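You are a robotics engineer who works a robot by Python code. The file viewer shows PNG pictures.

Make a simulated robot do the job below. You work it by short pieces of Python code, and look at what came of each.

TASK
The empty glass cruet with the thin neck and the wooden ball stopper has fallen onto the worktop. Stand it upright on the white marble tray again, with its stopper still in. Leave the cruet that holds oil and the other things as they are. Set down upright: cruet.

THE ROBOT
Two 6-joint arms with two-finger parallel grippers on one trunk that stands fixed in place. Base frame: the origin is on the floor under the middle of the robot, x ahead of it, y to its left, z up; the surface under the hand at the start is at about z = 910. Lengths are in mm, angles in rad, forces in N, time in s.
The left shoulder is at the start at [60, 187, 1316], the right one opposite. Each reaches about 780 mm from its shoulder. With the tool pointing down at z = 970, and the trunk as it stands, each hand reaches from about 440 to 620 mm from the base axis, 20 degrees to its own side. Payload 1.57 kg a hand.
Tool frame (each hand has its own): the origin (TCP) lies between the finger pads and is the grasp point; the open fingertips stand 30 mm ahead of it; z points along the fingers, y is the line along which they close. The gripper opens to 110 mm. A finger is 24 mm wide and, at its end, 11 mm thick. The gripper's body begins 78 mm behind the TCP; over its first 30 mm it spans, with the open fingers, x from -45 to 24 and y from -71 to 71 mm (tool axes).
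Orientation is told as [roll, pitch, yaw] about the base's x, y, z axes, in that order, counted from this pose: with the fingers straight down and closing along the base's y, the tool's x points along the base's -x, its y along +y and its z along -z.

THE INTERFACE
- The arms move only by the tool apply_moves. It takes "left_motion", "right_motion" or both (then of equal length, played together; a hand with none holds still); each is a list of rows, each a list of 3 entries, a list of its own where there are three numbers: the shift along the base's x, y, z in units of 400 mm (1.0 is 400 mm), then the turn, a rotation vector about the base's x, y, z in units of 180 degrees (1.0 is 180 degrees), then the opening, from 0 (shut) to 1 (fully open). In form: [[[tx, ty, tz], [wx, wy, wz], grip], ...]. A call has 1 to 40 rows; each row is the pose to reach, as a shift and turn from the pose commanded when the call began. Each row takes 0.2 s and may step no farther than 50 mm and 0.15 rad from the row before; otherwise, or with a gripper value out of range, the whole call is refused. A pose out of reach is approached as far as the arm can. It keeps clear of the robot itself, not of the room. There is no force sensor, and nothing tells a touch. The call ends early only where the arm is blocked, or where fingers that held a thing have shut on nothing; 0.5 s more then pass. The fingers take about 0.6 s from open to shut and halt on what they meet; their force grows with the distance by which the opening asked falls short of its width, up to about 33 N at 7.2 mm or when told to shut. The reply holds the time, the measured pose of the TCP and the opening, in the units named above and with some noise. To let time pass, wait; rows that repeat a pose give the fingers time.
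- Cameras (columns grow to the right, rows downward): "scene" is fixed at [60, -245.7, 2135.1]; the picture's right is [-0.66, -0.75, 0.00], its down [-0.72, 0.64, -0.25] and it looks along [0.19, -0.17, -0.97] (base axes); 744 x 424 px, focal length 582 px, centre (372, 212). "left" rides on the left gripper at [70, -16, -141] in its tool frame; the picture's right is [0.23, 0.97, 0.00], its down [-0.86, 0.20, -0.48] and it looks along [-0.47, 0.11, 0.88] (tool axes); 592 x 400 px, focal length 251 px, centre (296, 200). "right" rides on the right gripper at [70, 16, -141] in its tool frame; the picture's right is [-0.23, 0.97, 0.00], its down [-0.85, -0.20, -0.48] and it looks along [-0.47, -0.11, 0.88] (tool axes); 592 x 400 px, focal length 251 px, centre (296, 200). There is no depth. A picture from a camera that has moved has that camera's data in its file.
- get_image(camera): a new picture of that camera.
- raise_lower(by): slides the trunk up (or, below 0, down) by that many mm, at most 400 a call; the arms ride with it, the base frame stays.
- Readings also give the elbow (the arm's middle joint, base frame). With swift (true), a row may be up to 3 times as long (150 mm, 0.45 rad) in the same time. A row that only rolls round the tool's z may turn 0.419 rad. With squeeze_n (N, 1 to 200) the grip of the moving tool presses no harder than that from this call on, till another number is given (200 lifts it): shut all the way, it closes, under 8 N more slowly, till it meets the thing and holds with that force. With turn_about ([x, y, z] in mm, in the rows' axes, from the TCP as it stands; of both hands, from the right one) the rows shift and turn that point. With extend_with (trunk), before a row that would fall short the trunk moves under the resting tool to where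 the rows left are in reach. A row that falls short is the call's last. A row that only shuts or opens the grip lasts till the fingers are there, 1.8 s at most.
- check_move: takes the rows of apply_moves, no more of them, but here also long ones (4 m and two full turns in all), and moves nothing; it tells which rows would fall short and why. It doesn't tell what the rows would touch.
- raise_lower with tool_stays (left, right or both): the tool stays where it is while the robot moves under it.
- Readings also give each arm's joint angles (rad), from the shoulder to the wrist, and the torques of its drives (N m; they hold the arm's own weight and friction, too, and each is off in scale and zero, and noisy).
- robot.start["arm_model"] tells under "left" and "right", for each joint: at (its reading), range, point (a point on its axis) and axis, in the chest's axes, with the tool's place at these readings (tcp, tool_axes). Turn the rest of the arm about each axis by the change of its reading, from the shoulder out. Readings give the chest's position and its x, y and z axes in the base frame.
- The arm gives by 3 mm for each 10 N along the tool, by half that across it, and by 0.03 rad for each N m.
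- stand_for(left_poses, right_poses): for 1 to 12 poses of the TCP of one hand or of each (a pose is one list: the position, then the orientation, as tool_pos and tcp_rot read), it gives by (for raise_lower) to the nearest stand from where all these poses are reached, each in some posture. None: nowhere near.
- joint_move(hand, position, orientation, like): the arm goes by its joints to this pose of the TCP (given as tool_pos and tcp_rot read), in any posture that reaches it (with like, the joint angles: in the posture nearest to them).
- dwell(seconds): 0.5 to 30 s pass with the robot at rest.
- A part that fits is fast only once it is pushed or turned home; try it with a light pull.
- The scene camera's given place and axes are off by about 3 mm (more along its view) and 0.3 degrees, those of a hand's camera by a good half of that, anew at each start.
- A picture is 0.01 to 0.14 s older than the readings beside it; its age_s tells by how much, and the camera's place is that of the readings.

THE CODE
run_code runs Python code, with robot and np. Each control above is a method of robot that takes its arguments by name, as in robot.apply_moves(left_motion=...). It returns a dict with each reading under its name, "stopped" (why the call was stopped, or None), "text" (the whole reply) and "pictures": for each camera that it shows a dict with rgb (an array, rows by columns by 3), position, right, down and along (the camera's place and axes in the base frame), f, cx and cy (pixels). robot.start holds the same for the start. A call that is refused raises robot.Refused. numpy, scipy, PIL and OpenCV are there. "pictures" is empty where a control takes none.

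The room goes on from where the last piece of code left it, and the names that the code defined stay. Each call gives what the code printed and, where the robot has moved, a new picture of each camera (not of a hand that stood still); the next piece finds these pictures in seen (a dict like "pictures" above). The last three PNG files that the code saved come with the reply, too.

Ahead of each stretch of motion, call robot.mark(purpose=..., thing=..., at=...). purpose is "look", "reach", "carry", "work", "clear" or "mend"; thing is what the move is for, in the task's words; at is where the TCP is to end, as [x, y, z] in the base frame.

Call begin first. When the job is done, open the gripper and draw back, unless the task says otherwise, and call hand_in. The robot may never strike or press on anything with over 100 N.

Request:
begin()

```text
The code runs in /workdir/runs/start0.
time: 0.0
left_tool_pos: [404.2, -46.8, 1234.0]
left_tcp_rot: [0.002, -0.001, -0.001]
left_width: 110.1
left_joint angles: [-0.595, 0.52, 0.0, 1.459, 0.0, 1.162, 0.595]
left_joint torques: [0.12, -11.15, 0.16, -4.22, -0.02, -0.07, 0.03]
left_elbow: [202.6, 92.8, 1547.0]
right_tool_pos: [331.0, -407.2, 1275.4]
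right_tcp_rot: [0.002, 0.001, 0.001]
right_width: 109.9
right_joint angles: [0.679, 0.244, 0.0, 1.719, 0.0, 1.176, -0.679]
right_joint torques: [0.35, -8.9, -0.04, -3.88, -0.03, 0.09, 0.08]
right_elbow: [140.1, -252.3, 1585.8]
trunk travel left (down, up): [-844.0, 146.0]
chest position: [1.2, -0.9, 1314.6]
chest axes: [[1.0, -0.0004, -0.0009], [0.0004, 1.0, 0.0013], [0.0009, -0.0013, 1.0]]
at 0 s; pictures: scene, right, left
```

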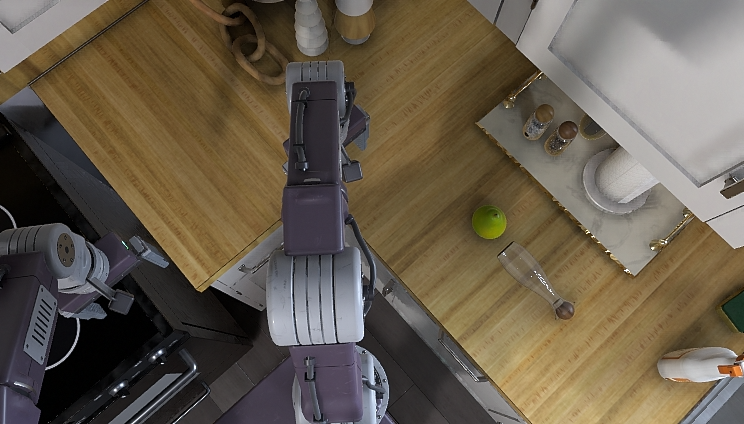

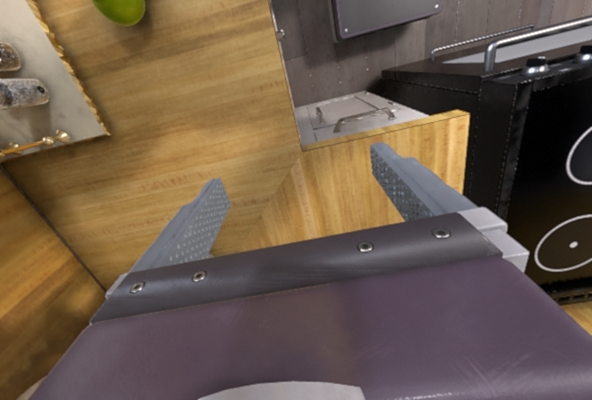

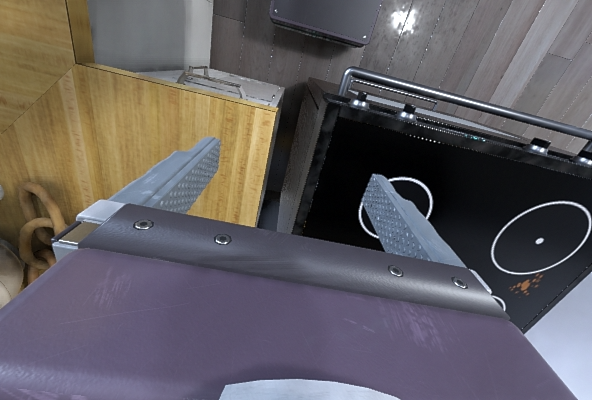

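```python
from PIL import Image
import json
P=robot.start['pictures']
for k,v in P.items():
    print(k,{a:b for a,b in v.items() if a!='rgb'})
print(robot.start['arm_model'])
print([k for k in robot.start])
def ray(p,u,v):
    d=np.array(p['along'])+np.array(p['right'])*(u-p['cx'])/p['f']+np.array(p['down'])*(v-p['cy'])/p['f']
    return np.array(p['position'],float),d/np.linalg.norm(d)
def hit(p,u,v,z):
    o,d=ray(p,u,v); return o+d*(z-o[2])/d[2]
def proj(p,X):
    d=np.array(X,float)-np.array(p['position'])
    return np.array([p['cx']+p['f']*d@np.array(p['right'])/(d@np.array(p['along'])),p['cy']+p['f']*d@np.array(p['down'])/(d@np.array(p['along']))])
def crop(p,box,s,name):
    im=Image.fromarray(np.asarray(p['rgb']).astype(np.uint8)).crop(box)
    im=im.resize((im.width*s,im.height*s),Image.BICUBIC); im.save(name)
S=P['scene']
crop(S,(460,190,620,340),7,'a.png')
crop(S,(460,50,744,300),4,'b.png')
for n,(u,v,z) in dict(cb=(507,252,935),ball=(565,311,935),lime=(489,222,935),t1=(476,124,925),t2=(634,277,925),t3=(700,213,925),t4=(540,71,925),cornerin=(281,221,910),edge=(530,423,910),towel=(615,182,925),spray=(690,365,910)).items():
    print(n,hit(S,u,v,z).round())
```

```text
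scene {'position': array([  60. , -245.7, 2135.1]), 'right': array([-0.664 , -0.7477,  0.    ]), 'down': array([-0.7235,  0.6426, -0.2522]), 'along': array([ 0.1886, -0.1675, -0.9677]), 'f': 582.5, 'cx': 372.0, 'cy': 212.0, 'age_s': 0.051}
right {'position': array([ 261.3, -390.6, 1417. ]), 'right': array([0.2276, 0.9738, 0.0012]), 'down': array([ 0.8553, -0.2005,  0.4778]), 'along': array([ 0.4655, -0.1077, -0.8784]), 'f': 250.9, 'cx': 296.0, 'cy': 200.0, 'age_s': 0.044}
left {'position': array([ 334.7,  -61.7, 1374.9]), 'right': array([-2.260e-01,  9.742e-01,  4.000e-04]), 'down': array([0.8559, 0.1983, 0.4777]), 'along': array([ 0.4653,  0.1082, -0.8785]), 'f': 250.9, 'cx': 296.0, 'cy': 200.0, 'age_s': 0.029}
{'left': {'at': [-0.59533, 0.52011, 0.0, 1.45822, 0.00017, 1.16309, 0.59481], 'range': [[-2.25147, 2.25147], [-0.31416, 2.70526], [0.0, 0.0], [0.03491, 2.56563], [-2.86234, 2.86234], [-0.95993, 2.00713], [-3.00197, 3.00197]], 'point': [[58.9, 188.9, -99.9], [58.8, 189.0, 0.1], [94.0, 165.2, 74.6], [200.2, 93.4, 231.7], [272.3, 44.6, 230.6], [402.2, -43.5, 163.1], [402.3, -43.6, 93.1]], 'axis': [[-0.0009, 0.0013, 1.0], [0.5608, 0.8279, -0.0006], [0.0, 0.0, 0.0], [0.5608, 0.8279, -0.0006], [-0.7605, 0.5154, 0.395], [0.5608, 0.828, -0.0008], [-0.001, 0.0016, 1.0]], 'slides': [False, False, False, False, False, False, False], 'tcp': [402.5, -43.9, -79.9], 'tool_axes': [[-1.0, 0.0006, -0.001], [0.0006, 1.0, -0.0016], [0.001, -0.0016, -1.0]]}, 'right': {'at': [0.67928, 0.24522, 0.0, 1.7195, -0.00017, 1.17688, -0.67876], 'range': [[-2.25147, 2.25147], [-0.31416, 2.70526], [0.0, 0.0], [0.03491, 2.56563], [-2.86234, 2.86234], [-0.95993, 2.00713], [-3.00197, 3.00197]], 'point': [[58.9, -185.8, -99.4], [58.8, -185.7, 0.6], [75.0, -198.7, 83.8], [137.8, -249.3, 269.8], [205.5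, -304.0, 269.9], [328.4, -403.2, 204.6], [328.4, -403.3, 134.6]], 'axis': [[0.0009, -0.0013, -1.0], [0.6282, 0.7781, -0.0004], [0.0, 0.0, 0.0], [0.6282, 0.7781, -0.0004], [0.7188, -0.5806, -0.3824], [0.6281, 0.7781, -0.0007], [0.0008, -0.0015, -1.0]], 'slides': [False, False, False, False, False, False, False], 'tcp': [328.6, -403.6, -38.4], 'tool_axes': [[-1.0, 0.0004, -0.0008], [0.0004, 1.0, -0.0015], [0.0008, -0.0015, -1.0]]}}
['stopped', 'text', 'time', 'left_tool_pos', 'left_tcp_rot', 'left_width', 'left_joint angles', 'left_joint torques', 'left_elbow', 'right_tool_pos', 'right_tcp_rot', 'right_width', 'right_joint angles', 'right_joint torques', 'right_elbow', 'trunk travel left (down, up)', 'chest position', 'chest axes', 'pictures', 'arm_model']
cb [  42. -607.  935.]
ball [-123. -609.  935.]
lime [ 113. -624.  935.]
t1 [ 293. -764.  925.]
t2 [-172. -771.  925.]
t3 [-173. -980.  925.]
t4 [ 290. -965.  925.]
cornerin [ 415. -297.  910.]
edge [-233. -405.  910.]
towel [  -5. -895.  925.]
spray [-371. -728.  910.]
at 0 s; pictures: a.png, b.png
```

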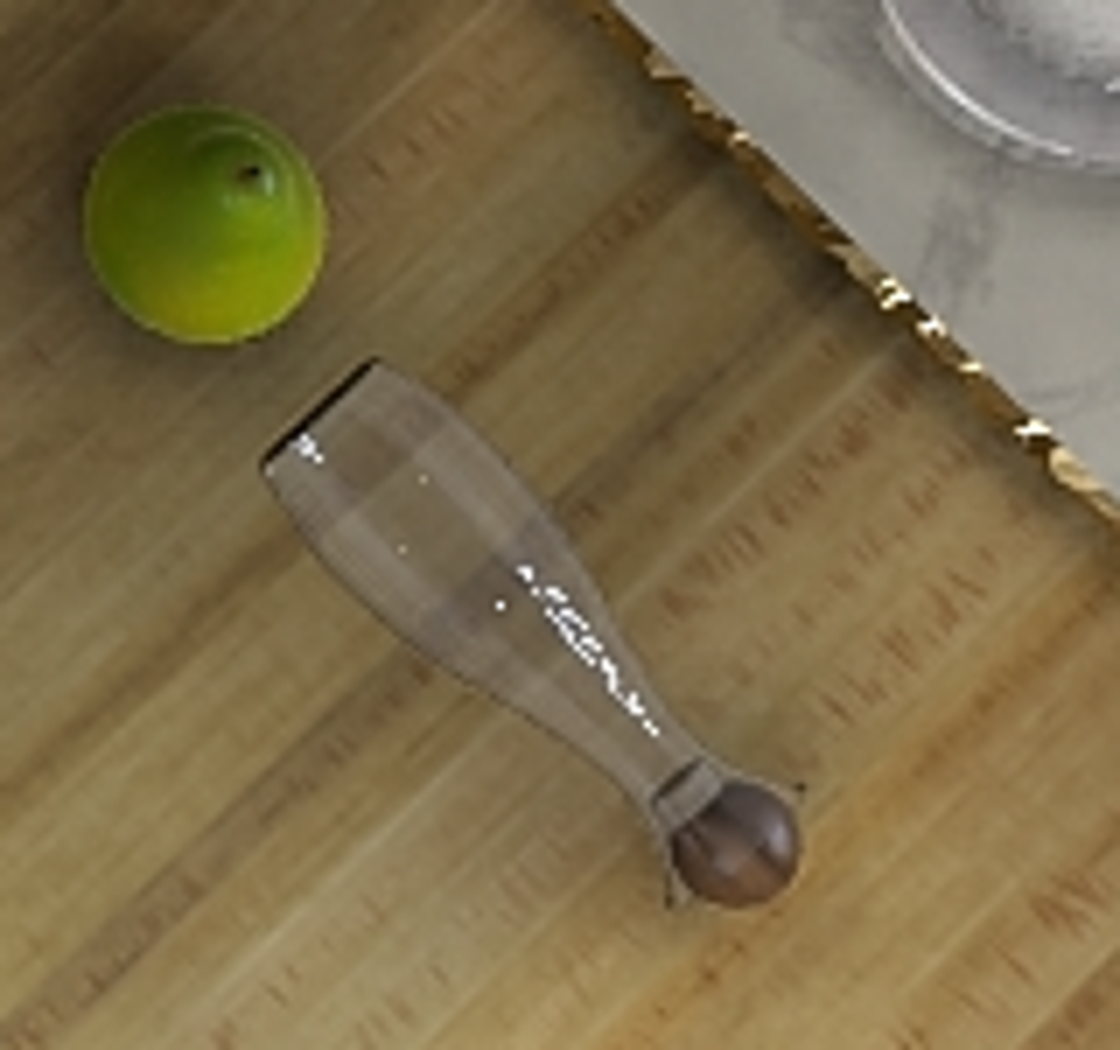

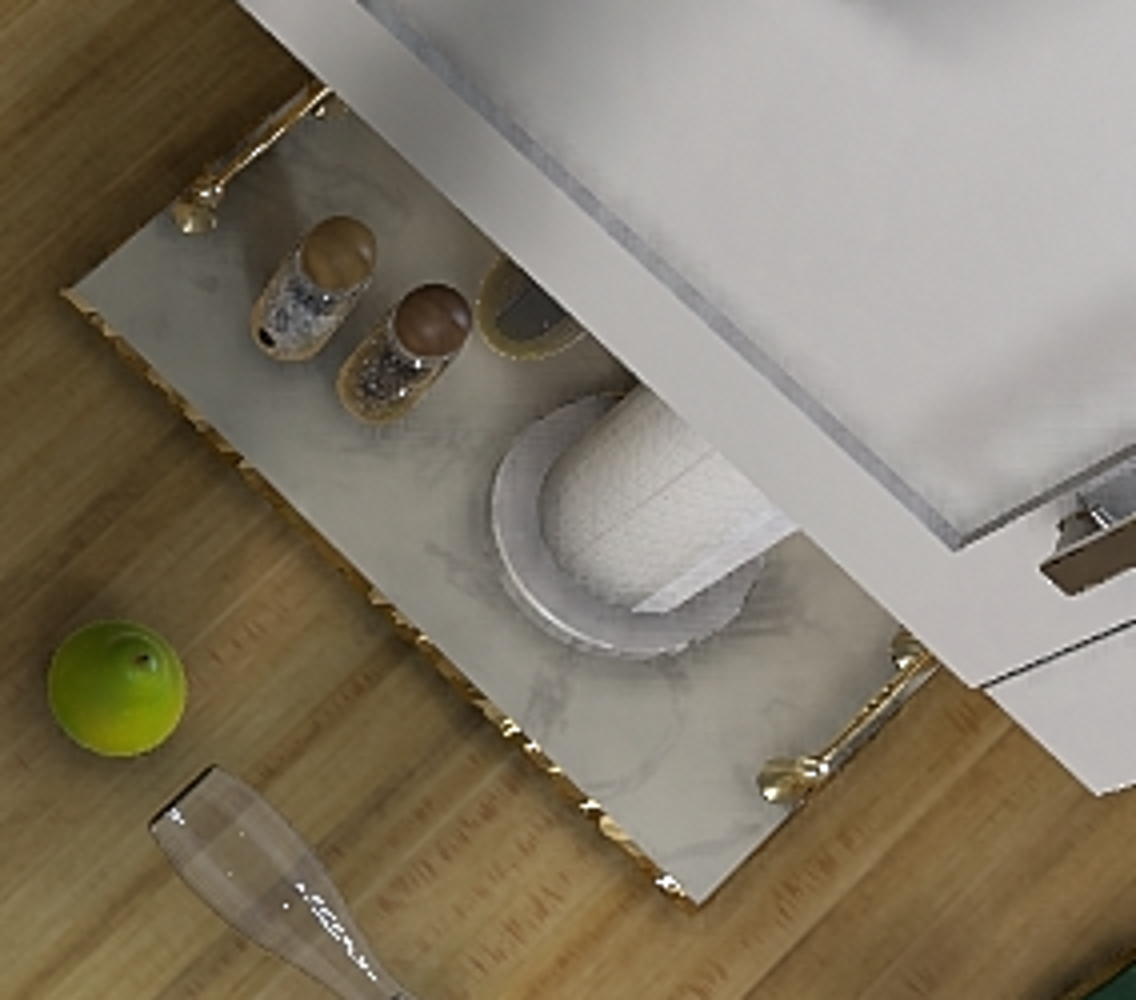

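```python
R0=P['right'];L0=P['left']
imgs=[np.asarray(robot.get_image(camera='scene')['pictures']['scene']['rgb']).astype(float) for i in range(4)]
S2=dict(S);S2['rgb']=np.mean(imgs+[np.asarray(S['rgb']).astype(float)],0)
crop(R0,(0,0,160,180),6,'a.png')
crop(S2,(465,60,585,170),9,'b.png')
crop(S2,(570,140,720,290),7,'c.png')
def tri(obs):
    A=np.zeros((3,3));b=np.zeros(3)
    for p,u,v in obs:
        o,d=ray(p,u,v);M=np.eye(3)-np.outer(d,d);A+=M;b+=M@o
    X=np.linalg.solve(A,b)
    return X.round(1),[ (proj(p,X)-[u,v]).round(1) for p,u,v in obs]
print(tri([(S,476,123),(R0,109,135)]))
print(tri([(S,198,290),(R0,469,112),(L0,278,108)]))
```

```text
(array([ 294.2, -759.3,  942. ]), [array([-0.4, -1.1]), array([-0.1, -1.3])])
(array([415.8, -75.4, 901.5]), [array([ 2.1, -0.9]), array([ 1.6, -2.6]), array([0.3, 3.6])])
at 0 s; pictures: a.png, b.png, c.png
```

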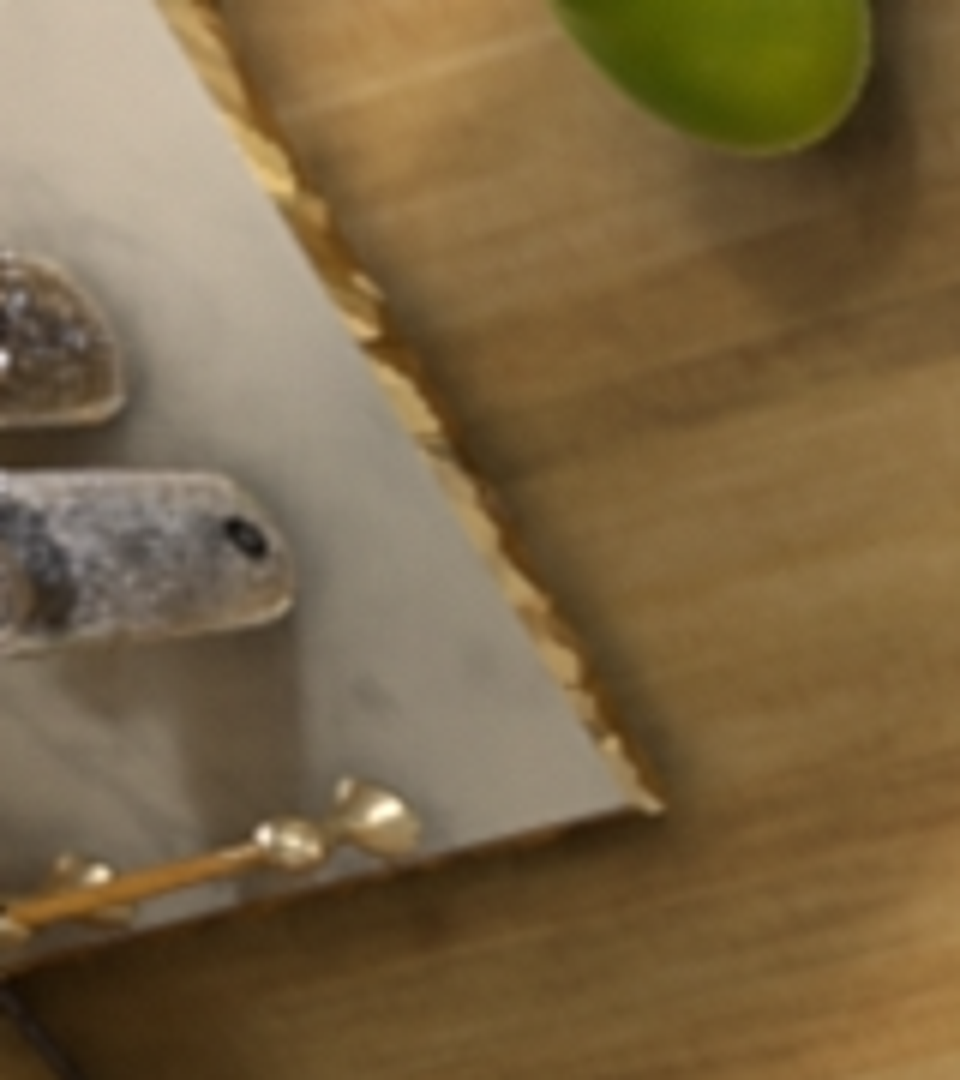

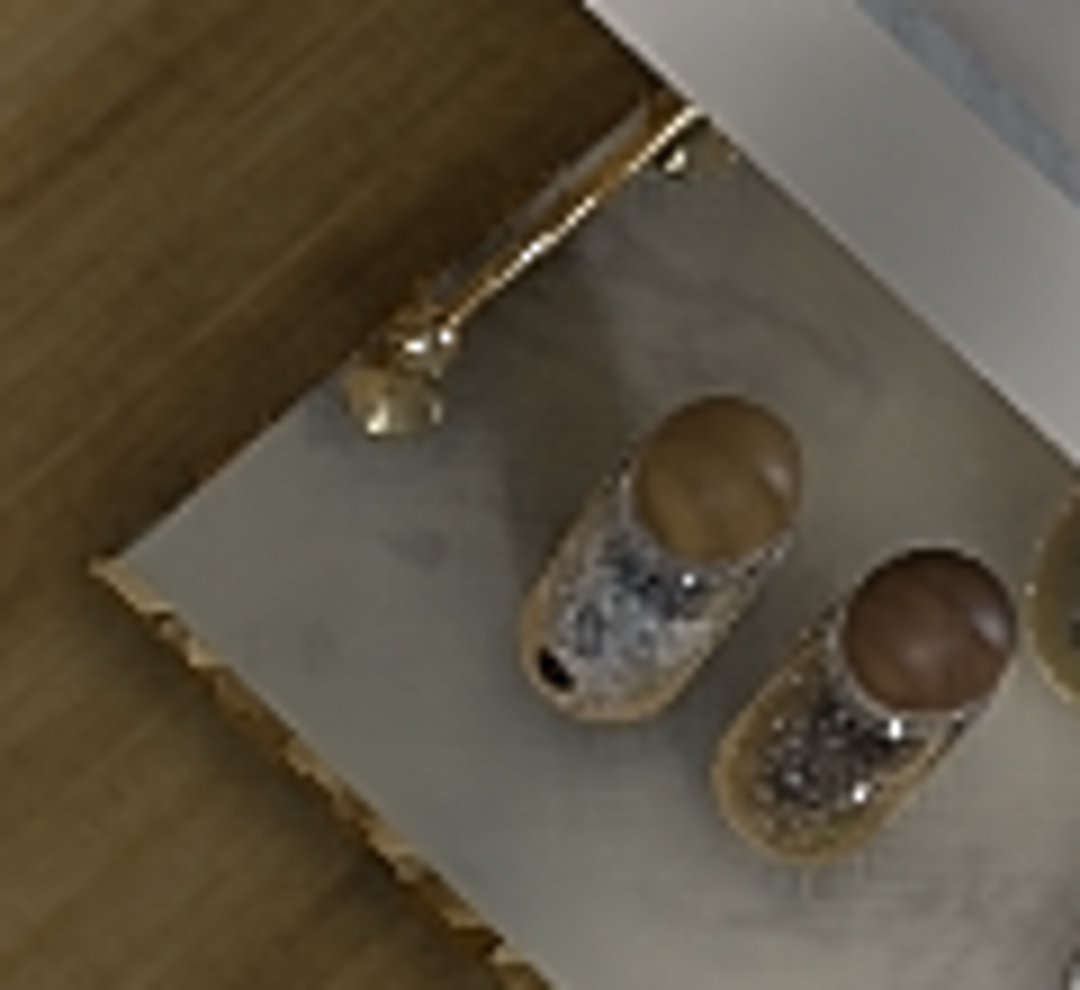

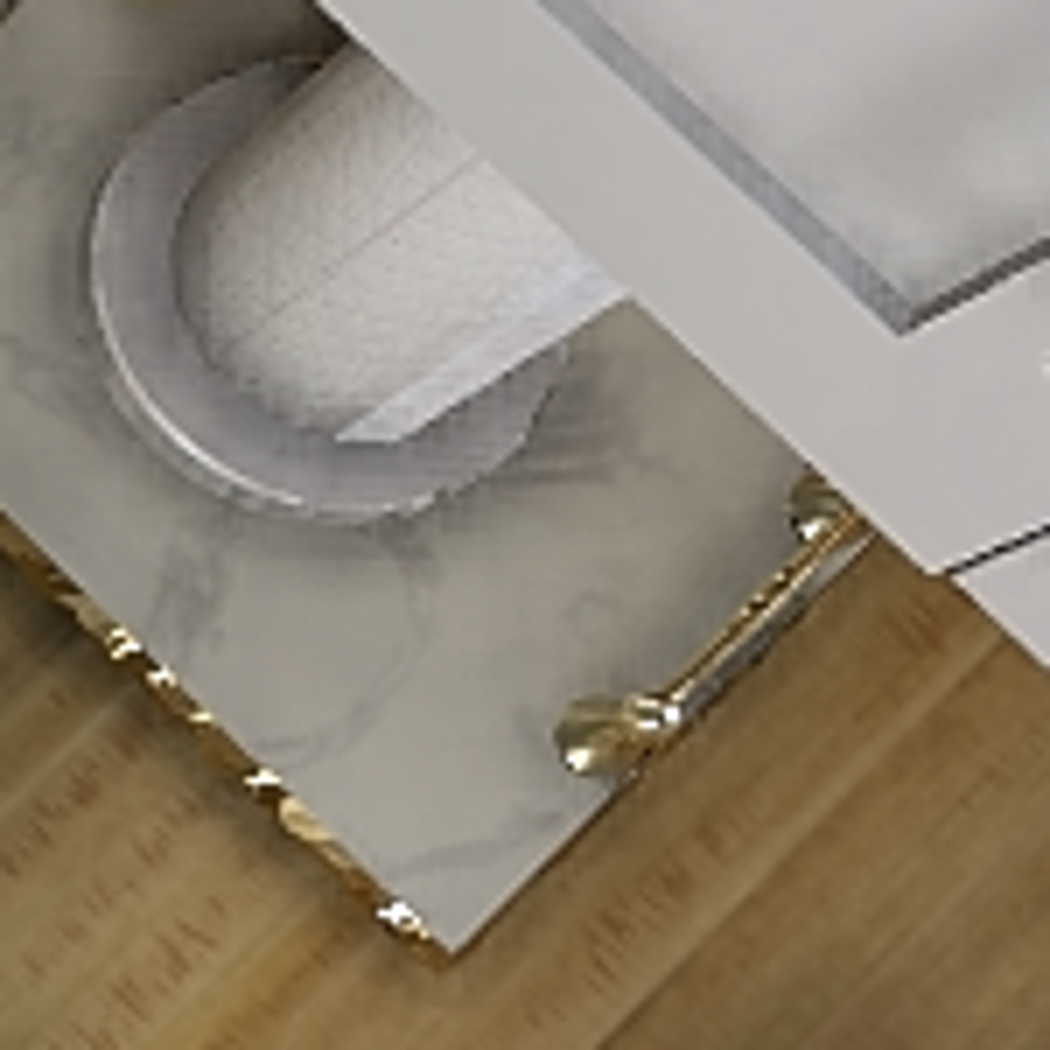

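```python
from scipy.spatial.transform import Rotation as Ro, Slerp
from scipy.optimize import least_squares
def cp(x,y,o,s): return (o[0]+x/s, o[1]+y/s)
for n,q in dict(b1=(376,358),b2=(260,465),w1=(515,472),w2=(365,610),l1=(803,787),l2=(668,906),ball=(737,845),n1=(680,745),n2=(625,785),pear=(206,224),pe=(300,300),pearstem=(250,176)).items():
    print(n,hit(S,*cp(*q,(460,190),7),939).round(1))
print('traycorner',tri([(S,*cp(112,562,(465,60),9)),(R0,*cp(630,803,(0,0),6))]))
print('handle foot',tri([(S,*cp(392,395,(465,60),9)),(R0,*cp(378,818,(0,0),6))]))
print('handle ball',tri([(S,*cp(420,340,(465,60),9)),(R0,*cp(288,842,(0,0),6))]))
print('dot',tri([(S,*cp(555,670,(465,60),9)),(R0,*cp(245,538,(0,0),6))]))
for n,q in dict(c=(452,950),e=(0,510),hf=(595,735),hf2=(825,510),tb1=(330,522),tb2=(90,270),tb3=(525,440),tb4=(160,440),flap=(340,438)).items():
    print(n,hit(S,*cp(*q,(570,140),7),930).round(1))
for z in (1350,1400,1450): print('cab',hit(S,*cp(630,300,(570,140),7),z).round(),hit(S,517,46,z).round())
AM=robot.start['arm_model']['right'];CH=np.array(robot.start['chest position'])
def fk(q):
    R=np.eye(3);t=np.zeros(3);pts=[]
    for i in range(7):
        a=np.array(AM['axis'][i]);p=np.array(AM['point'][i])
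        pts.append(R@p+t+CH)
        if np.linalg.norm(a)<.5: continue
        Ri=Ro.from_rotvec(a*(q[i]-AM['at'][i])).as_matrix()
        t=t+R@(p-Ri@p);R=R@Ri
    return R@np.array(AM['tcp'])+t+CH,R@np.array(AM['tool_axes']).T,np.array(pts)
def ik(p,R,q0):
    def f(q):
        a,b,_=fk(q);return np.r_[(a-p)/200,Ro.from_matrix(b@R.T).as_rotvec(),q[2]]
    r=least_squares(f,q0);return r.x,np.linalg.norm(r.fun)
D0=np.diag([-1.,1,-1])
def rpy2R(r): return Ro.from_euler('xyz',r).as_matrix()@D0
def R2rpy(R): return Ro.from_matrix(R@D0).as_euler('xyz')
def Rz(d): return Ro.from_euler('z',d,degrees=True).as_matrix()
def Ry(d): return Ro.from_euler('y',d,degrees=True).as_matrix()
np.set_printoptions(suppress=True,precision=3,linewidth=150)
for a in (30,35,40,45):
    Rg=Ry(-a)@Rz(180)@D0
    q,e=ik(np.array([-12,-607,945]),Rg,[1.9,.9,0,1,0,1.2,1.2]);print(a,Rg[:,2],Rg[:,0],q,round(e,4),fk(q)[2][[3,5]].round().tolist())
    for yaw in (-60,-75,-90,-105):
        Rp=Rz(yaw)@Ry(-90)@Rg
        Rp=Rz(yaw)@Ry(90)@Rg
        print('   ',Rp[:,2],Rp[:,0])
```

```text
b1 [  48.8 -632.8  939. ]
b2 [  48.8 -584.   939. ]
w1 [  -3.  -639.1  939. ]
w2 [  -2.5 -576.6  939. ]
l1 [-123.9 -635.3  939. ]
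l2 [-121.5 -581.1  939. ]
ball [-122.7 -608.8  939. ]
n1 [ -91.6 -617.3  939. ]
n2 [ -89.1 -596.9  939. ]
pear [ 112.1 -623.7  939. ]
pe [  76.6 -628.3  939. ]
pearstem [ 113.9 -644.2  939. ]
traycorner (array([ 290.6, -758.2,  951.5]), [array([-0.3, -0.8]), array([-0.1, -1. ])])
handle foot (array([ 277.6, -843.8,  944.3]), [array([-0.2, -0.6]), array([-0.1, -0.8])])
handle ball (array([ 276.8, -841.8,  978.2]), [array([-0.2, -0.5]), array([-0.1, -0.6])])
dot (array([ 199.2, -818. ,  954. ]), [array([-0.2, -1. ]), array([ 0.1, -1.3])])
c [-169.9 -771.5  930. ]
e [  12.5 -769.4  930. ]
hf [-154.7 -852.4  930. ]
hf2 [-154.8 -957.7  930. ]
tb1 [ -57.  -841.9  930. ]
tb2 [  47.1 -846.3  930. ]
tb3 [ -79.1 -905.9  930. ]
tb4 [  -4.8 -822.3  930. ]
flap [ -41. -864.  930.]
cab [ -25. -714. 1350.] [ 261. -716. 1350.]
cab [ -20. -684. 1400.] [ 248. -686. 1400.]
cab [ -14. -654. 1450.] [ 236. -656. 1450.]
30 [ 0.5    0.    -0.866] [ 0.866 -0.     0.5  ] [ 2.002  1.376 -0.     1.131  0.586  0.96   0.719] 0.0 [[-60.0, -447.0, 1338.0], [-133.0, -607.0, 1155.0]]
    [-0.433  0.75  -0.5  ] [ 0.25  -0.433 -0.866]
    [-0.224  0.837 -0.5  ] [ 0.129 -0.483 -0.866]
    [-0.     0.866 -0.5  ] [-0.    -0.5   -0.866]
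    [ 0.224  0.837 -0.5  ] [-0.129 -0.483 -0.866]
35 [ 0.574  0.    -0.819] [ 0.819 -0.     0.574] [ 2.037  1.44  -0.     1.028  0.622  1.071  0.689] 0.0 [[-69.0, -444.0, 1320.0], [-151.0, -607.0, 1144.0]]
    [-0.41   0.709 -0.574] [ 0.287 -0.497 -0.819]
    [-0.212  0.791 -0.574] [ 0.148 -0.554 -0.819]
    [-0.     0.819 -0.574] [ 0.    -0.574 -0.819]
    [ 0.212  0.791 -0.574] [-0.148 -0.554 -0.819]
40 [ 0.643  0.    -0.766] [ 0.766 -0.     0.643] [2.068 1.516 0.    0.903 0.653 1.189 0.677] 0.0 [[-77.0, -439.0, 1298.0], [-168.0, -607.0, 1131.0]]
    [-0.383  0.663 -0.643] [ 0.321 -0.557 -0.766]
    [-0.198  0.74  -0.643] [ 0.166 -0.621 -0.766]
    [-0.     0.766 -0.643] [ 0.    -0.643 -0.766]
    [ 0.198  0.74  -0.643] [-0.166 -0.621 -0.766]
45 [ 0.707  0.    -0.707] [ 0.707 -0.     0.707] [ 2.097  1.612 -0.     0.74   0.682  1.322  0.687] 0.0 [[-83.0, -432.0, 1270.0], [-184.0, -607.0, 1117.0]]
    [-0.354  0.612 -0.707] [ 0.354 -0.612 -0.707]
    [-0.183  0.683 -0.707] [ 0.183 -0.683 -0.707]
    [-0.     0.707 -0.707] [ 0.    -0.707 -0.707]
    [ 0.183  0.683 -0.707] [-0.183 -0.683 -0.707]
at 0 s; pictures: none, as the robot has not moved
```

```python
cur={'p':np.array(robot.start['right_tool_pos'],float),'R':rpy2R([0,0,0]),'g':1.0,'q':np.array(robot.start['right_joint angles'])}
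def rows_of(poses):
    return [[((p-cur['p'])/400).tolist(),(Ro.from_matrix(R@cur['R'].T).as_rotvec()/np.pi).tolist(),float(g)] for p,R,g in poses]
def ease(n,ramp=.2):
    t=(np.arange(n)+.5)/n;v=np.minimum(1,np.minimum(t,1-t)/ramp);return np.cumsum(v)/v.sum()
def sim(poses,every=3):
    q=cur['q'].copy();pp,RR=cur['p'],cur['R'];ms=mr=mq=0
    for i,(p,R,g) in enumerate(poses):
        q2,e=ik(p,R,q);mq=max(mq,abs(q2-q).max());q=q2
        ms=max(ms,np.linalg.norm(p-pp));mr=max(mr,Ro.from_matrix(R@RR.T).magnitude());pp,RR=p,R
        if i%every==0 or i==len(poses)-1: print(i,p.round(),q.round(2),round(e,3),fk(q)[2][[3,5]].round().tolist())
    print('max step',ms,mr,mq)
def go(poses,**k):
    r=robot.apply_moves(right_motion=rows_of(poses),**k)
    cur.update(p=poses[-1][0].copy(),R=poses[-1][1].copy(),g=poses[-1][2],q=np.array(r['right_joint angles']))
    print(r['text']);print('aim',cur['p'],R2rpy(cur['R']))
    return r
Rg=Ry(-35)@Rz(-179.8)@D0
G=np.array([-6,-608,945.])
pre=G-100*Rg[:,2]
rv=Ro.from_matrix(Rg@cur['R'].T).as_rotvec();print(rv)
path1=[(cur['p']+(pre-cur['p'])*s,Ro.from_rotvec(rv*s).as_matrix()@cur['R'],1-.15*s) for s in ease(27,.18)]
sim(path1)
print(robot.check_move(right_motion=rows_of(path1))['text'])
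```

```text
[ 0.944 -0.002 -2.993]
0 [ 329. -408. 1274.] [ 0.69  0.26  0.    1.71  0.    1.18 -0.68] 0.0 [[141.0, -253.0, 1583.0], [329.0, -409.0, 1517.0]]
3 [ 302. -422. 1257.] [ 0.81  0.27  0.    1.76  0.06  1.15 -0.61] 0.0 [[135.0, -265.0, 1582.0], [300.0, -439.0, 1499.0]]
6 [ 250. -449. 1224.] [ 1.05  0.34 -0.    1.83  0.16  1.12 -0.51] 0.0 [[122.0, -295.0, 1574.0], [235.0, -493.0, 1463.0]]
9 [ 196. -476. 1190.] [ 1.3   0.45 -0.    1.83  0.24  1.1  -0.4 ] 0.0 [[102.0, -334.0, 1558.0], [160.0, -540.0, 1422.0]]
12 [ 143. -503. 1157.] [ 1.52  0.6   0.    1.76  0.32  1.11 -0.26] 0.0 [[69.0, -374.0, 1533.0], [78.0, -576.0, 1379.0]]
15 [  89. -530. 1123.] [ 1.73  0.77 -0.    1.63  0.38  1.14 -0.08] 0.0 [[26.0, -406.0, 1498.0], [-5.0, -599.0, 1337.0]]
18 [  36. -557. 1089.] [1.9  0.94 0.   1.45 0.44 1.19 0.16] 0.0 [[-20.0, -424.0, 1456.0], [-83.0, -609.0, 1295.0]]
21 [ -18. -585. 1056.] [ 2.03  1.12 -0.    1.23  0.49  1.23  0.45] 0.0 [[-62.0, -430.0, 1409.0], [-152.0, -611.0, 1256.0]]
24 [ -56. -604. 1032.] [2.12 1.26 0.   1.03 0.53 1.26 0.69] 0.0 [[-86.0, -428.0, 1371.0], [-195.0, -609.0, 1231.0]]
26 [ -63. -608. 1027.] [ 2.13  1.29 -0.    0.99  0.53  1.27  0.74] 0.0 [[-90.0, -427.0, 1363.0], [-203.0, -608.0, 1226.0]]
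max step 22.91934067695107 0.1417205061354063 0.10212999985139792
every row is in reach
at 0 s; pictures: scene
```

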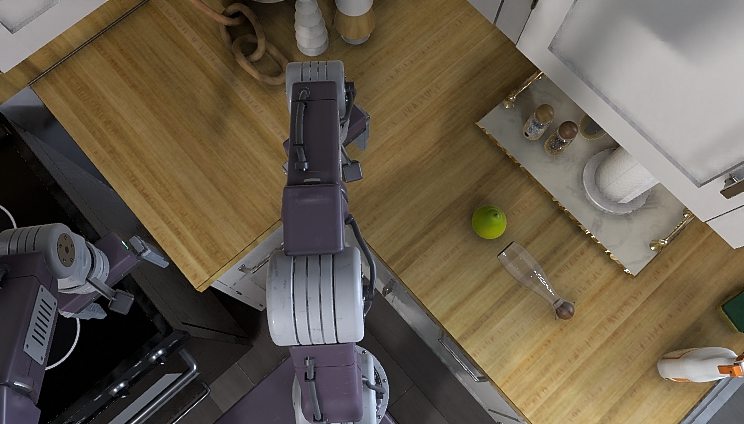

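```python
p0=cur['p'].copy()
path1=[(p0+(pre-p0)*np.array([s,s**1.4,s]),Ro.from_rotvec(rv*s).as_matrix()@cur['R'],1-.15*s) for s in ease(27,.18)]
robot.mark(purpose='reach',thing='empty glass cruet',at=G.tolist())
r1=go(path1)
```

```text
time: 6.5
left_tool_pos: [402.1, -47.1, 1234.2]
left_tcp_rot: [0.002, -0.001, -0.001]
left_width: 110.1
left_joint angles: [-0.593, 0.52, 0.0, 1.461, 0.0, 1.162, 0.592]
left_joint torques: [0.22, -11.64, -0.1, -4.01, -0.02, 0.0, 0.05]
left_elbow: [202.3, 89.4, 1547.1]
right_tool_pos: [-63.5, -606.4, 1026.7]
right_tcp_rot: [0.001, 0.614, -3.142]
right_width: 95.0
right_joint angles: [2.135, 1.267, 0.0, 1.03, 0.539, 1.253, 0.726]
right_joint torques: [-0.15, -15.63, 0.21, -2.74, 0.5, 0.56, -0.02]
right_elbow: [-90.1, -426.5, 1369.2]
right joints allow a turn about the tool's z of: [2.269, -3.665]
trunk travel left (down, up): [-844.0, 146.0]
chest position: [-1.1, -2.6, 1316.6]
chest axes: [[1.0, 0.0, 0.0007], [0.0, 1.0, 0.002], [-0.0007, -0.002, 1.0]]
aim [ -63.358 -608.    1026.915] [ 0.002  0.611 -3.137]
at 6 s; pictures: scene, right
```

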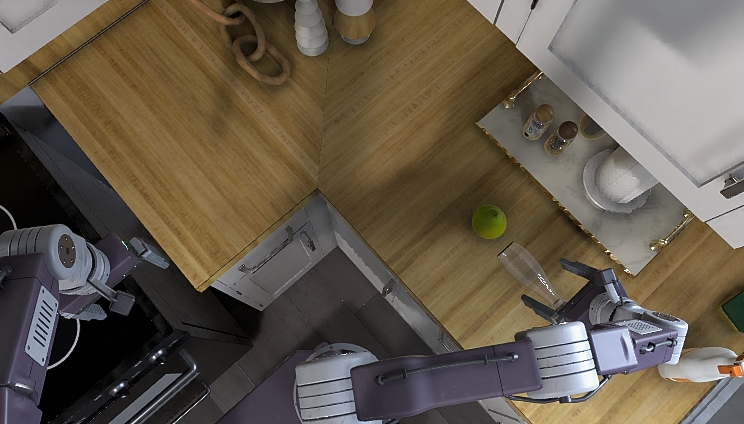

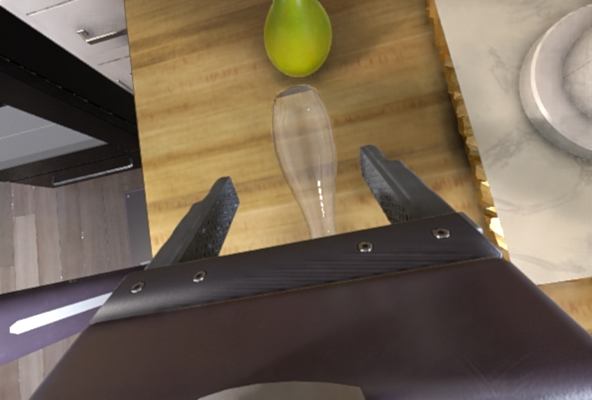

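```python
def avg(cam,n=4):
    ps=[robot.get_image(camera=cam)['pictures'][cam] for i in range(n)]
    o=dict(ps[0])
    for k in ('rgb','position','right','down','along'): o[k]=np.mean([np.asarray(p[k]).astype(float) for p in ps],0)
    return o
R1=avg('right');print({a:b for a,b in R1.items() if a!='rgb'})
crop(R1,(240,70,380,250),6,'a.png')
crop(R1,(412,0,592,300),4,'b.png')
```

```text
{'position': array([ -88.6, -622.7, 1183.7]), 'right': array([-0.185, -0.974, -0.131]), 'down': array([-0.974,  0.199, -0.103]), 'along': array([ 0.127,  0.109, -0.986]), 'f': 250.9, 'cx': 296.0, 'cy': 200.0, 'age_s': 0.04}
at 6 s; pictures: a.png, b.png
```

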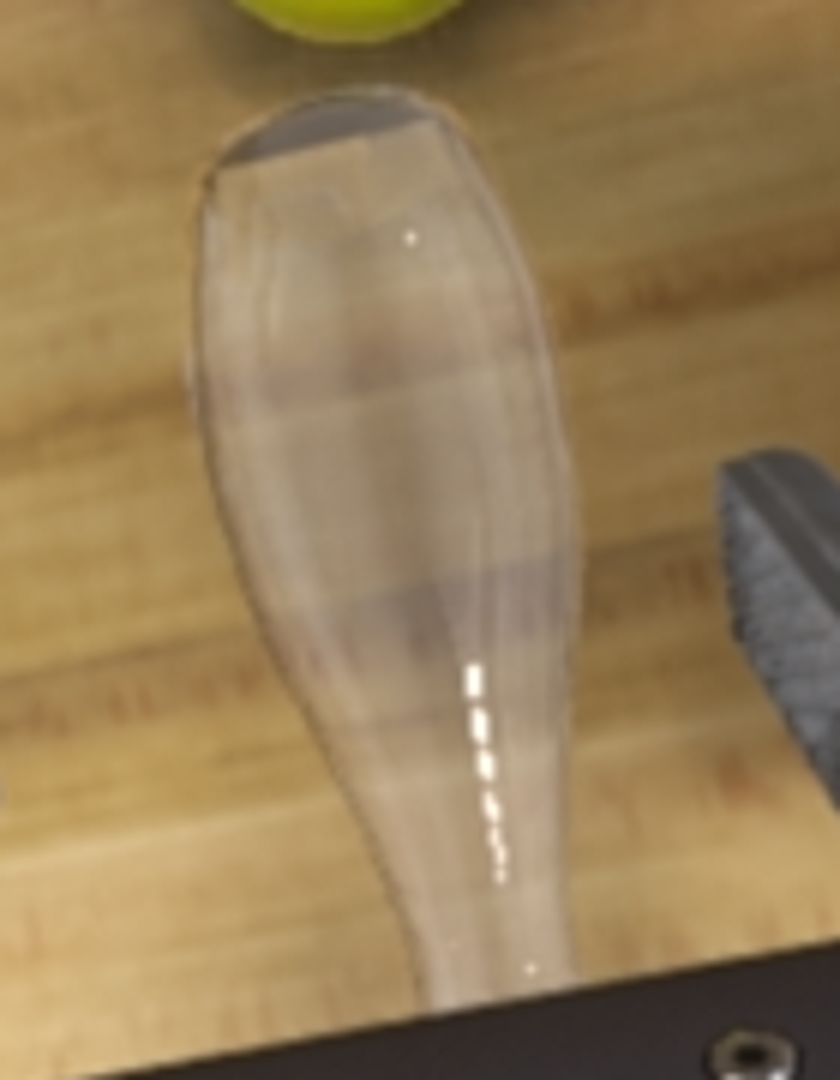

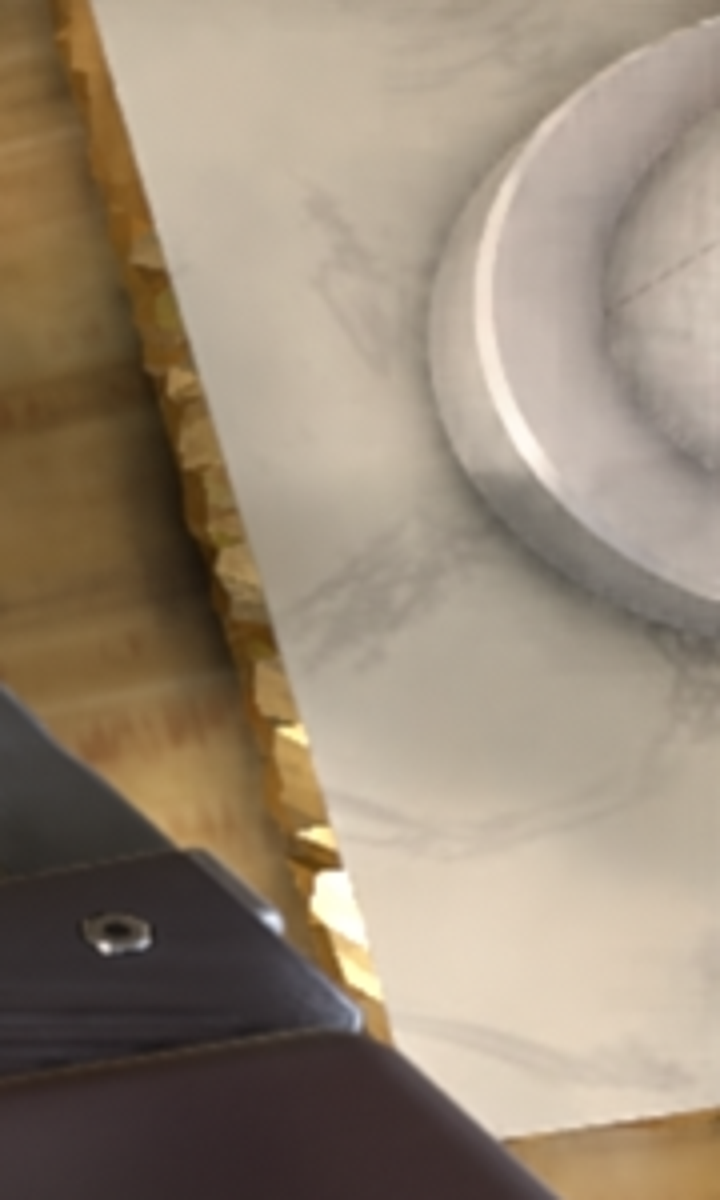

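```python
import cv2
Lp=[(205,180),(196,270),(196,380),(212,490),(245,590),(290,690),(335,780),(380,870),(415,950),(428,1010)]
Rp_=[(455,115),(495,185),(532,270),(558,370),(577,480),(582,580),(576,680),(568,780),(566,870),(578,980)]
for nm,pts in (('L',Lp),('R',Rp_)):
    print(nm,[hit(R1,*cp(*q,(240,70),6),941).round(1)[:2].tolist() for q in pts])
o,d=ray(R1,*cp(335,90,(240,70),6));print('top of the foot',[(z,(o+d*(z-o[2])/d[2]).round(1)) for z in (960,965,970)])
def ortho(p,z,x0,x1,y0,y1,s=3):
    xs=np.arange(x0,x1,1/s);ys=np.arange(y0,y1,1/s);X,Y=np.meshgrid(xs,ys)
    D=np.stack([X,Y,np.full_like(X,z)],-1)-np.array(p['position'])
    w=D@np.array(p['along'])
    u=p['cx']+p['f']*(D@np.array(p['right']))/w-.5;v=p['cy']+p['f']*(D@np.array(p['down']))/w-.5
    return cv2.remap(np.asarray(p['rgb']).astype(np.float32),u.astype(np.float32),v.astype(np.float32),cv2.INTER_CUBIC)
def hp(a,s1,s2):
    g=a.mean(2);return cv2.GaussianBlur(g,(0,0),s1)-cv2.GaussianBlur(g,(0,0),s2)
def zscan(pa,pb,box,zs,m=14,s1=3,s2=14):
    for z in zs:
        A=hp(ortho(pa,z,box[0]-m,box[1]+m,box[2]-m,box[3]+m),s1,s2);B=hp(ortho(pb,z,box[0]-m,box[1]+m,box[2]-m,box[3]+m),s1,s2)[3*m:-3*m,3*m:-3*m]
        c=cv2.matchTemplate(A,B,cv2.TM_CCOEFF_NORMED);_,mx,_,loc=cv2.minMaxLoc(c);print(z,round(mx,3),(np.array(loc)/3-m).round(1))
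print('tray');zscan(S2,R1,(-160,40,-820,-780),range(915,965,5))
print('top');zscan(S2,R1,(-40,130,-740,-670),range(890,935,5))
print('top2');zscan(S2,R1,(-30,130,-570,-440),range(890,935,5))
Image.fromarray(np.clip(np.vstack([ortho(S2,938,-200,160,-900,-740),ortho(R1,938,-200,160,-900,-740)]),0,255).astype(np.uint8)).save('a.png')
```

```text
L [[49.5, -593.0], [34.0, -588.6], [14.7, -585.1], [-4.8, -584.4], [-23.0, -586.8], [-41.2, -591.2], [-57.4, -595.7], [-73.2, -600.2], [-86.9, -603.3], [-96.7, -603.5]]
R [[49.9, -637.0], [36.0, -641.1], [19.9, -644.1], [2.0, -644.8], [-16.9, -644.0], [-33.4, -641.4], [-49.3, -637.2], [-64.9, -632.6], [-79.0, -629.4], [-96.3, -627.7]]
top of the foot [(960, array([  48.1, -618.4,  960. ])), (965, array([  45. , -618.5,  965. ])), (970, array([  42. , -618.6,  970. ]))]
tray
915 0.47 [2.3 8. ]
920 0.477 [2.3 6.7]
925 0.677 [3.3 6. ]
930 0.582 [3.7 5.7]
935 0.668 [4.3 4. ]
940 0.668 [5.7 3. ]
945 0.507 [7.  1.7]
950 0.372 [4.  2.7]
955 0.453 [7.3 1.3]
960 0.403 [ 9.7 -0.3]
top
890 0.33 [-5.7  5.3]
895 0.417 [-3.3  6. ]
900 0.491 [-1.   6.3]
905 0.535 [1.3 6.7]
910 0.533 [4. 7.]
915 0.482 [6.3 7. ]
920 0.388 [9.3 7.3]
925 0.297 [12.   7.3]
930 0.21 [13.3  7.3]
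top2
890 0.326 [-6.  -4.3]
895 0.449 [-4. -1.]
900 0.561 [-2.  2.]
905 0.64 [0.3 5. ]
910 0.653 [2.7 8.3]
915 0.591 [ 5.3 11.7]
920 0.471 [ 7.7 14. ]
925 0.299 [ 9.3 14. ]
930 0.259 [10.7 -3.7]
at 6 s; pictures: a.png
```

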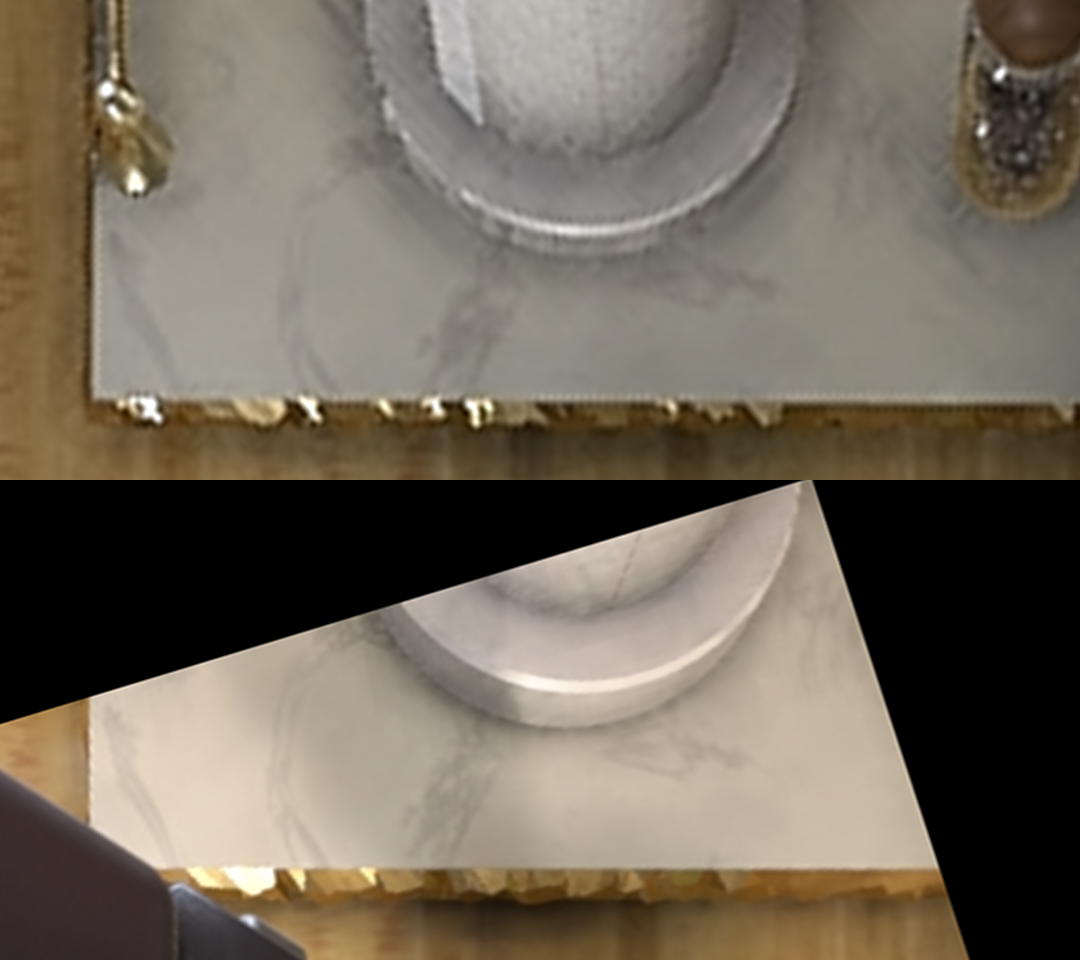

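```python
Rt=rpy2R(r1['right_tcp_rot']);pt=np.array(r1['right_tool_pos'])
CT=dict(f=250.9,cx=296,cy=200,position=Rt.T@(R1['position']-pt),right=Rt.T@R1['right'],down=Rt.T@R1['down'],along=Rt.T@R1['along'])
print(CT)
for u,v in [(137.5,288.5),(199.5,276.5),(365.5,247),(441.5,233.3)]:
    o,d=ray(CT,u,v);print((o+d*(24-o[0])/d[0]).round(1))
for u,v in [(230,177),(239,203),(360,148),(362,175)]:
    print(hit(CT,u,v,30).round(1))
S3=avg('scene')
for s in (-1,1): print(proj(S3,pt+Rt@np.array([0,s*53,30])))
crop(S3,(490,230,610,330),8,'a.png')
crop(R1,(120,130,470,310),3,'b.png')
```

```text
{'f': 250.9, 'cx': 296, 'cy': 200, 'position': array([  69.944,   16.453, -142.765]), 'right': array([-0.227,  0.974,  0.002]), 'down': array([-0.856, -0.198, -0.477]), 'along': array([-0.464, -0.11 ,  0.879])}
[ 24.  -42.2 -90.5]
[ 24.  -22.8 -90. ]
[ 24.   24.7 -90. ]
[ 24.   44.2 -89.9]
[  8.8 -48.7  30. ]
[-13.8 -49.6  30. ]
[ 9.  48.2 30. ]
[-11.9  47.4  30. ]
[527.238 297.106]
[565.183 261.186]
at 6 s; pictures: a.png, b.png
```

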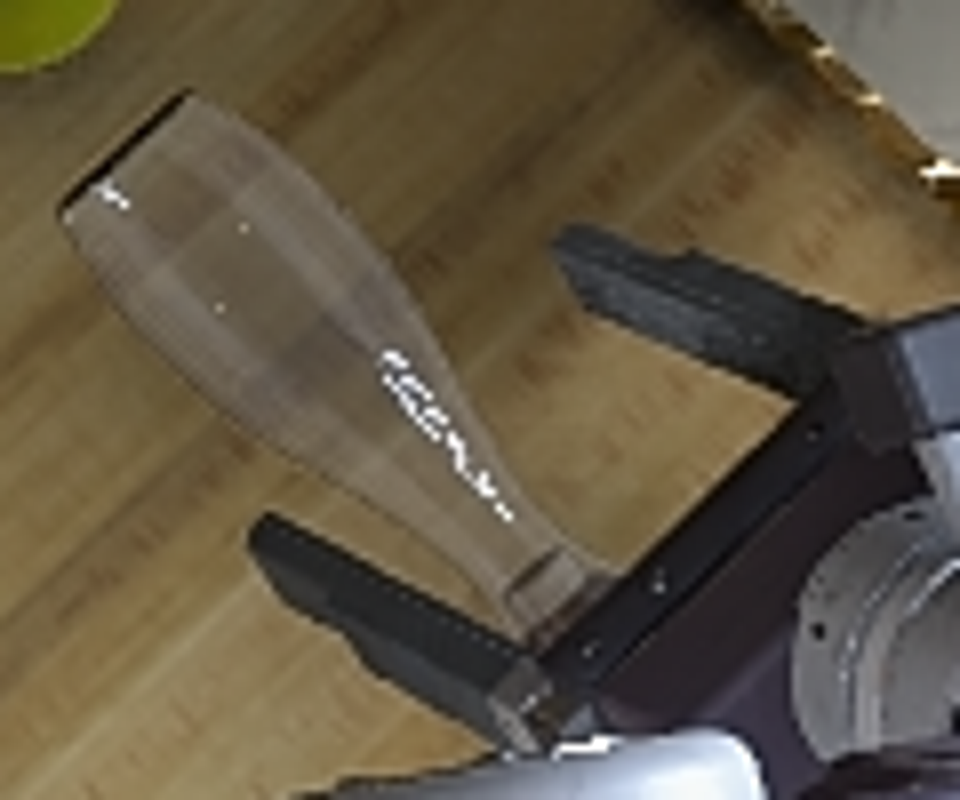

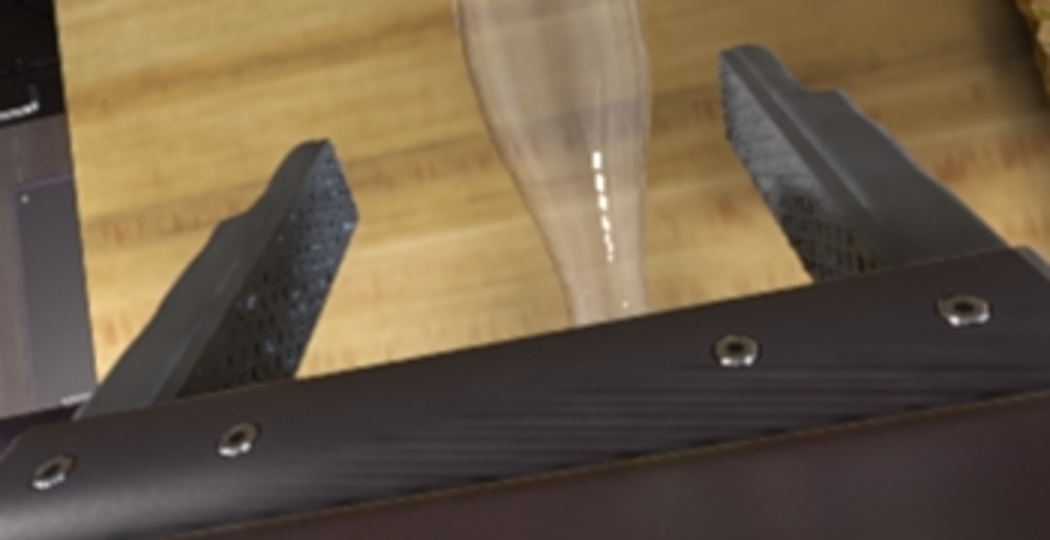

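```python
G=np.array([-7,-615.8,945.])
p0=cur['p'].copy()
path2=[(p0+(G-p0)*np.array([s,min(1,s*1.6),s]),Rg,.85-.07*s) for s in ease(8,.3)]
robot.mark(purpose='reach',thing='empty glass cruet',at=G.tolist())
r2=go(path2)
R2=avg('right')
crop(R2,(150,40,450,300),3,'a.png')
```

```text
time: 8.6
left_tool_pos: [402.2, -47.0, 1234.2]
left_tcp_rot: [0.002, -0.001, -0.001]
left_width: 110.1
left_joint angles: [-0.593, 0.518, 0.0, 1.461, 0.0, 1.162, 0.592]
left_joint torques: [0.24, -11.42, 0.17, -4.58, -0.02, 0.03, 0.05]
left_elbow: [202.3, 89.4, 1547.1]
right_tool_pos: [-6.5, -614.8, 945.3]
right_tcp_rot: [-0.002, 0.615, -3.138]
right_width: 84.7
right_joint angles: [2.025, 1.443, 0.0, 1.009, 0.627, 1.082, 0.702]
right_joint torques: [0.61, -15.86, 0.27, -2.72, 0.46, 0.56, 0.01]
right_elbow: [-66.0, -443.5, 1319.6]
right joints allow a turn about the tool's z of: [2.269, -3.665]
trunk travel left (down, up): [-844.0, 146.0]
chest position: [-0.9, -2.6, 1316.6]
chest axes: [[1.0, 0.0, 0.0005], [0.0, 1.0, 0.002], [-0.0005, -0.002, 1.0]]
aim [  -7.  -615.8  945. ] [ 0.002  0.611 -3.137]
at 9 s; pictures: scene, right, a.png
```

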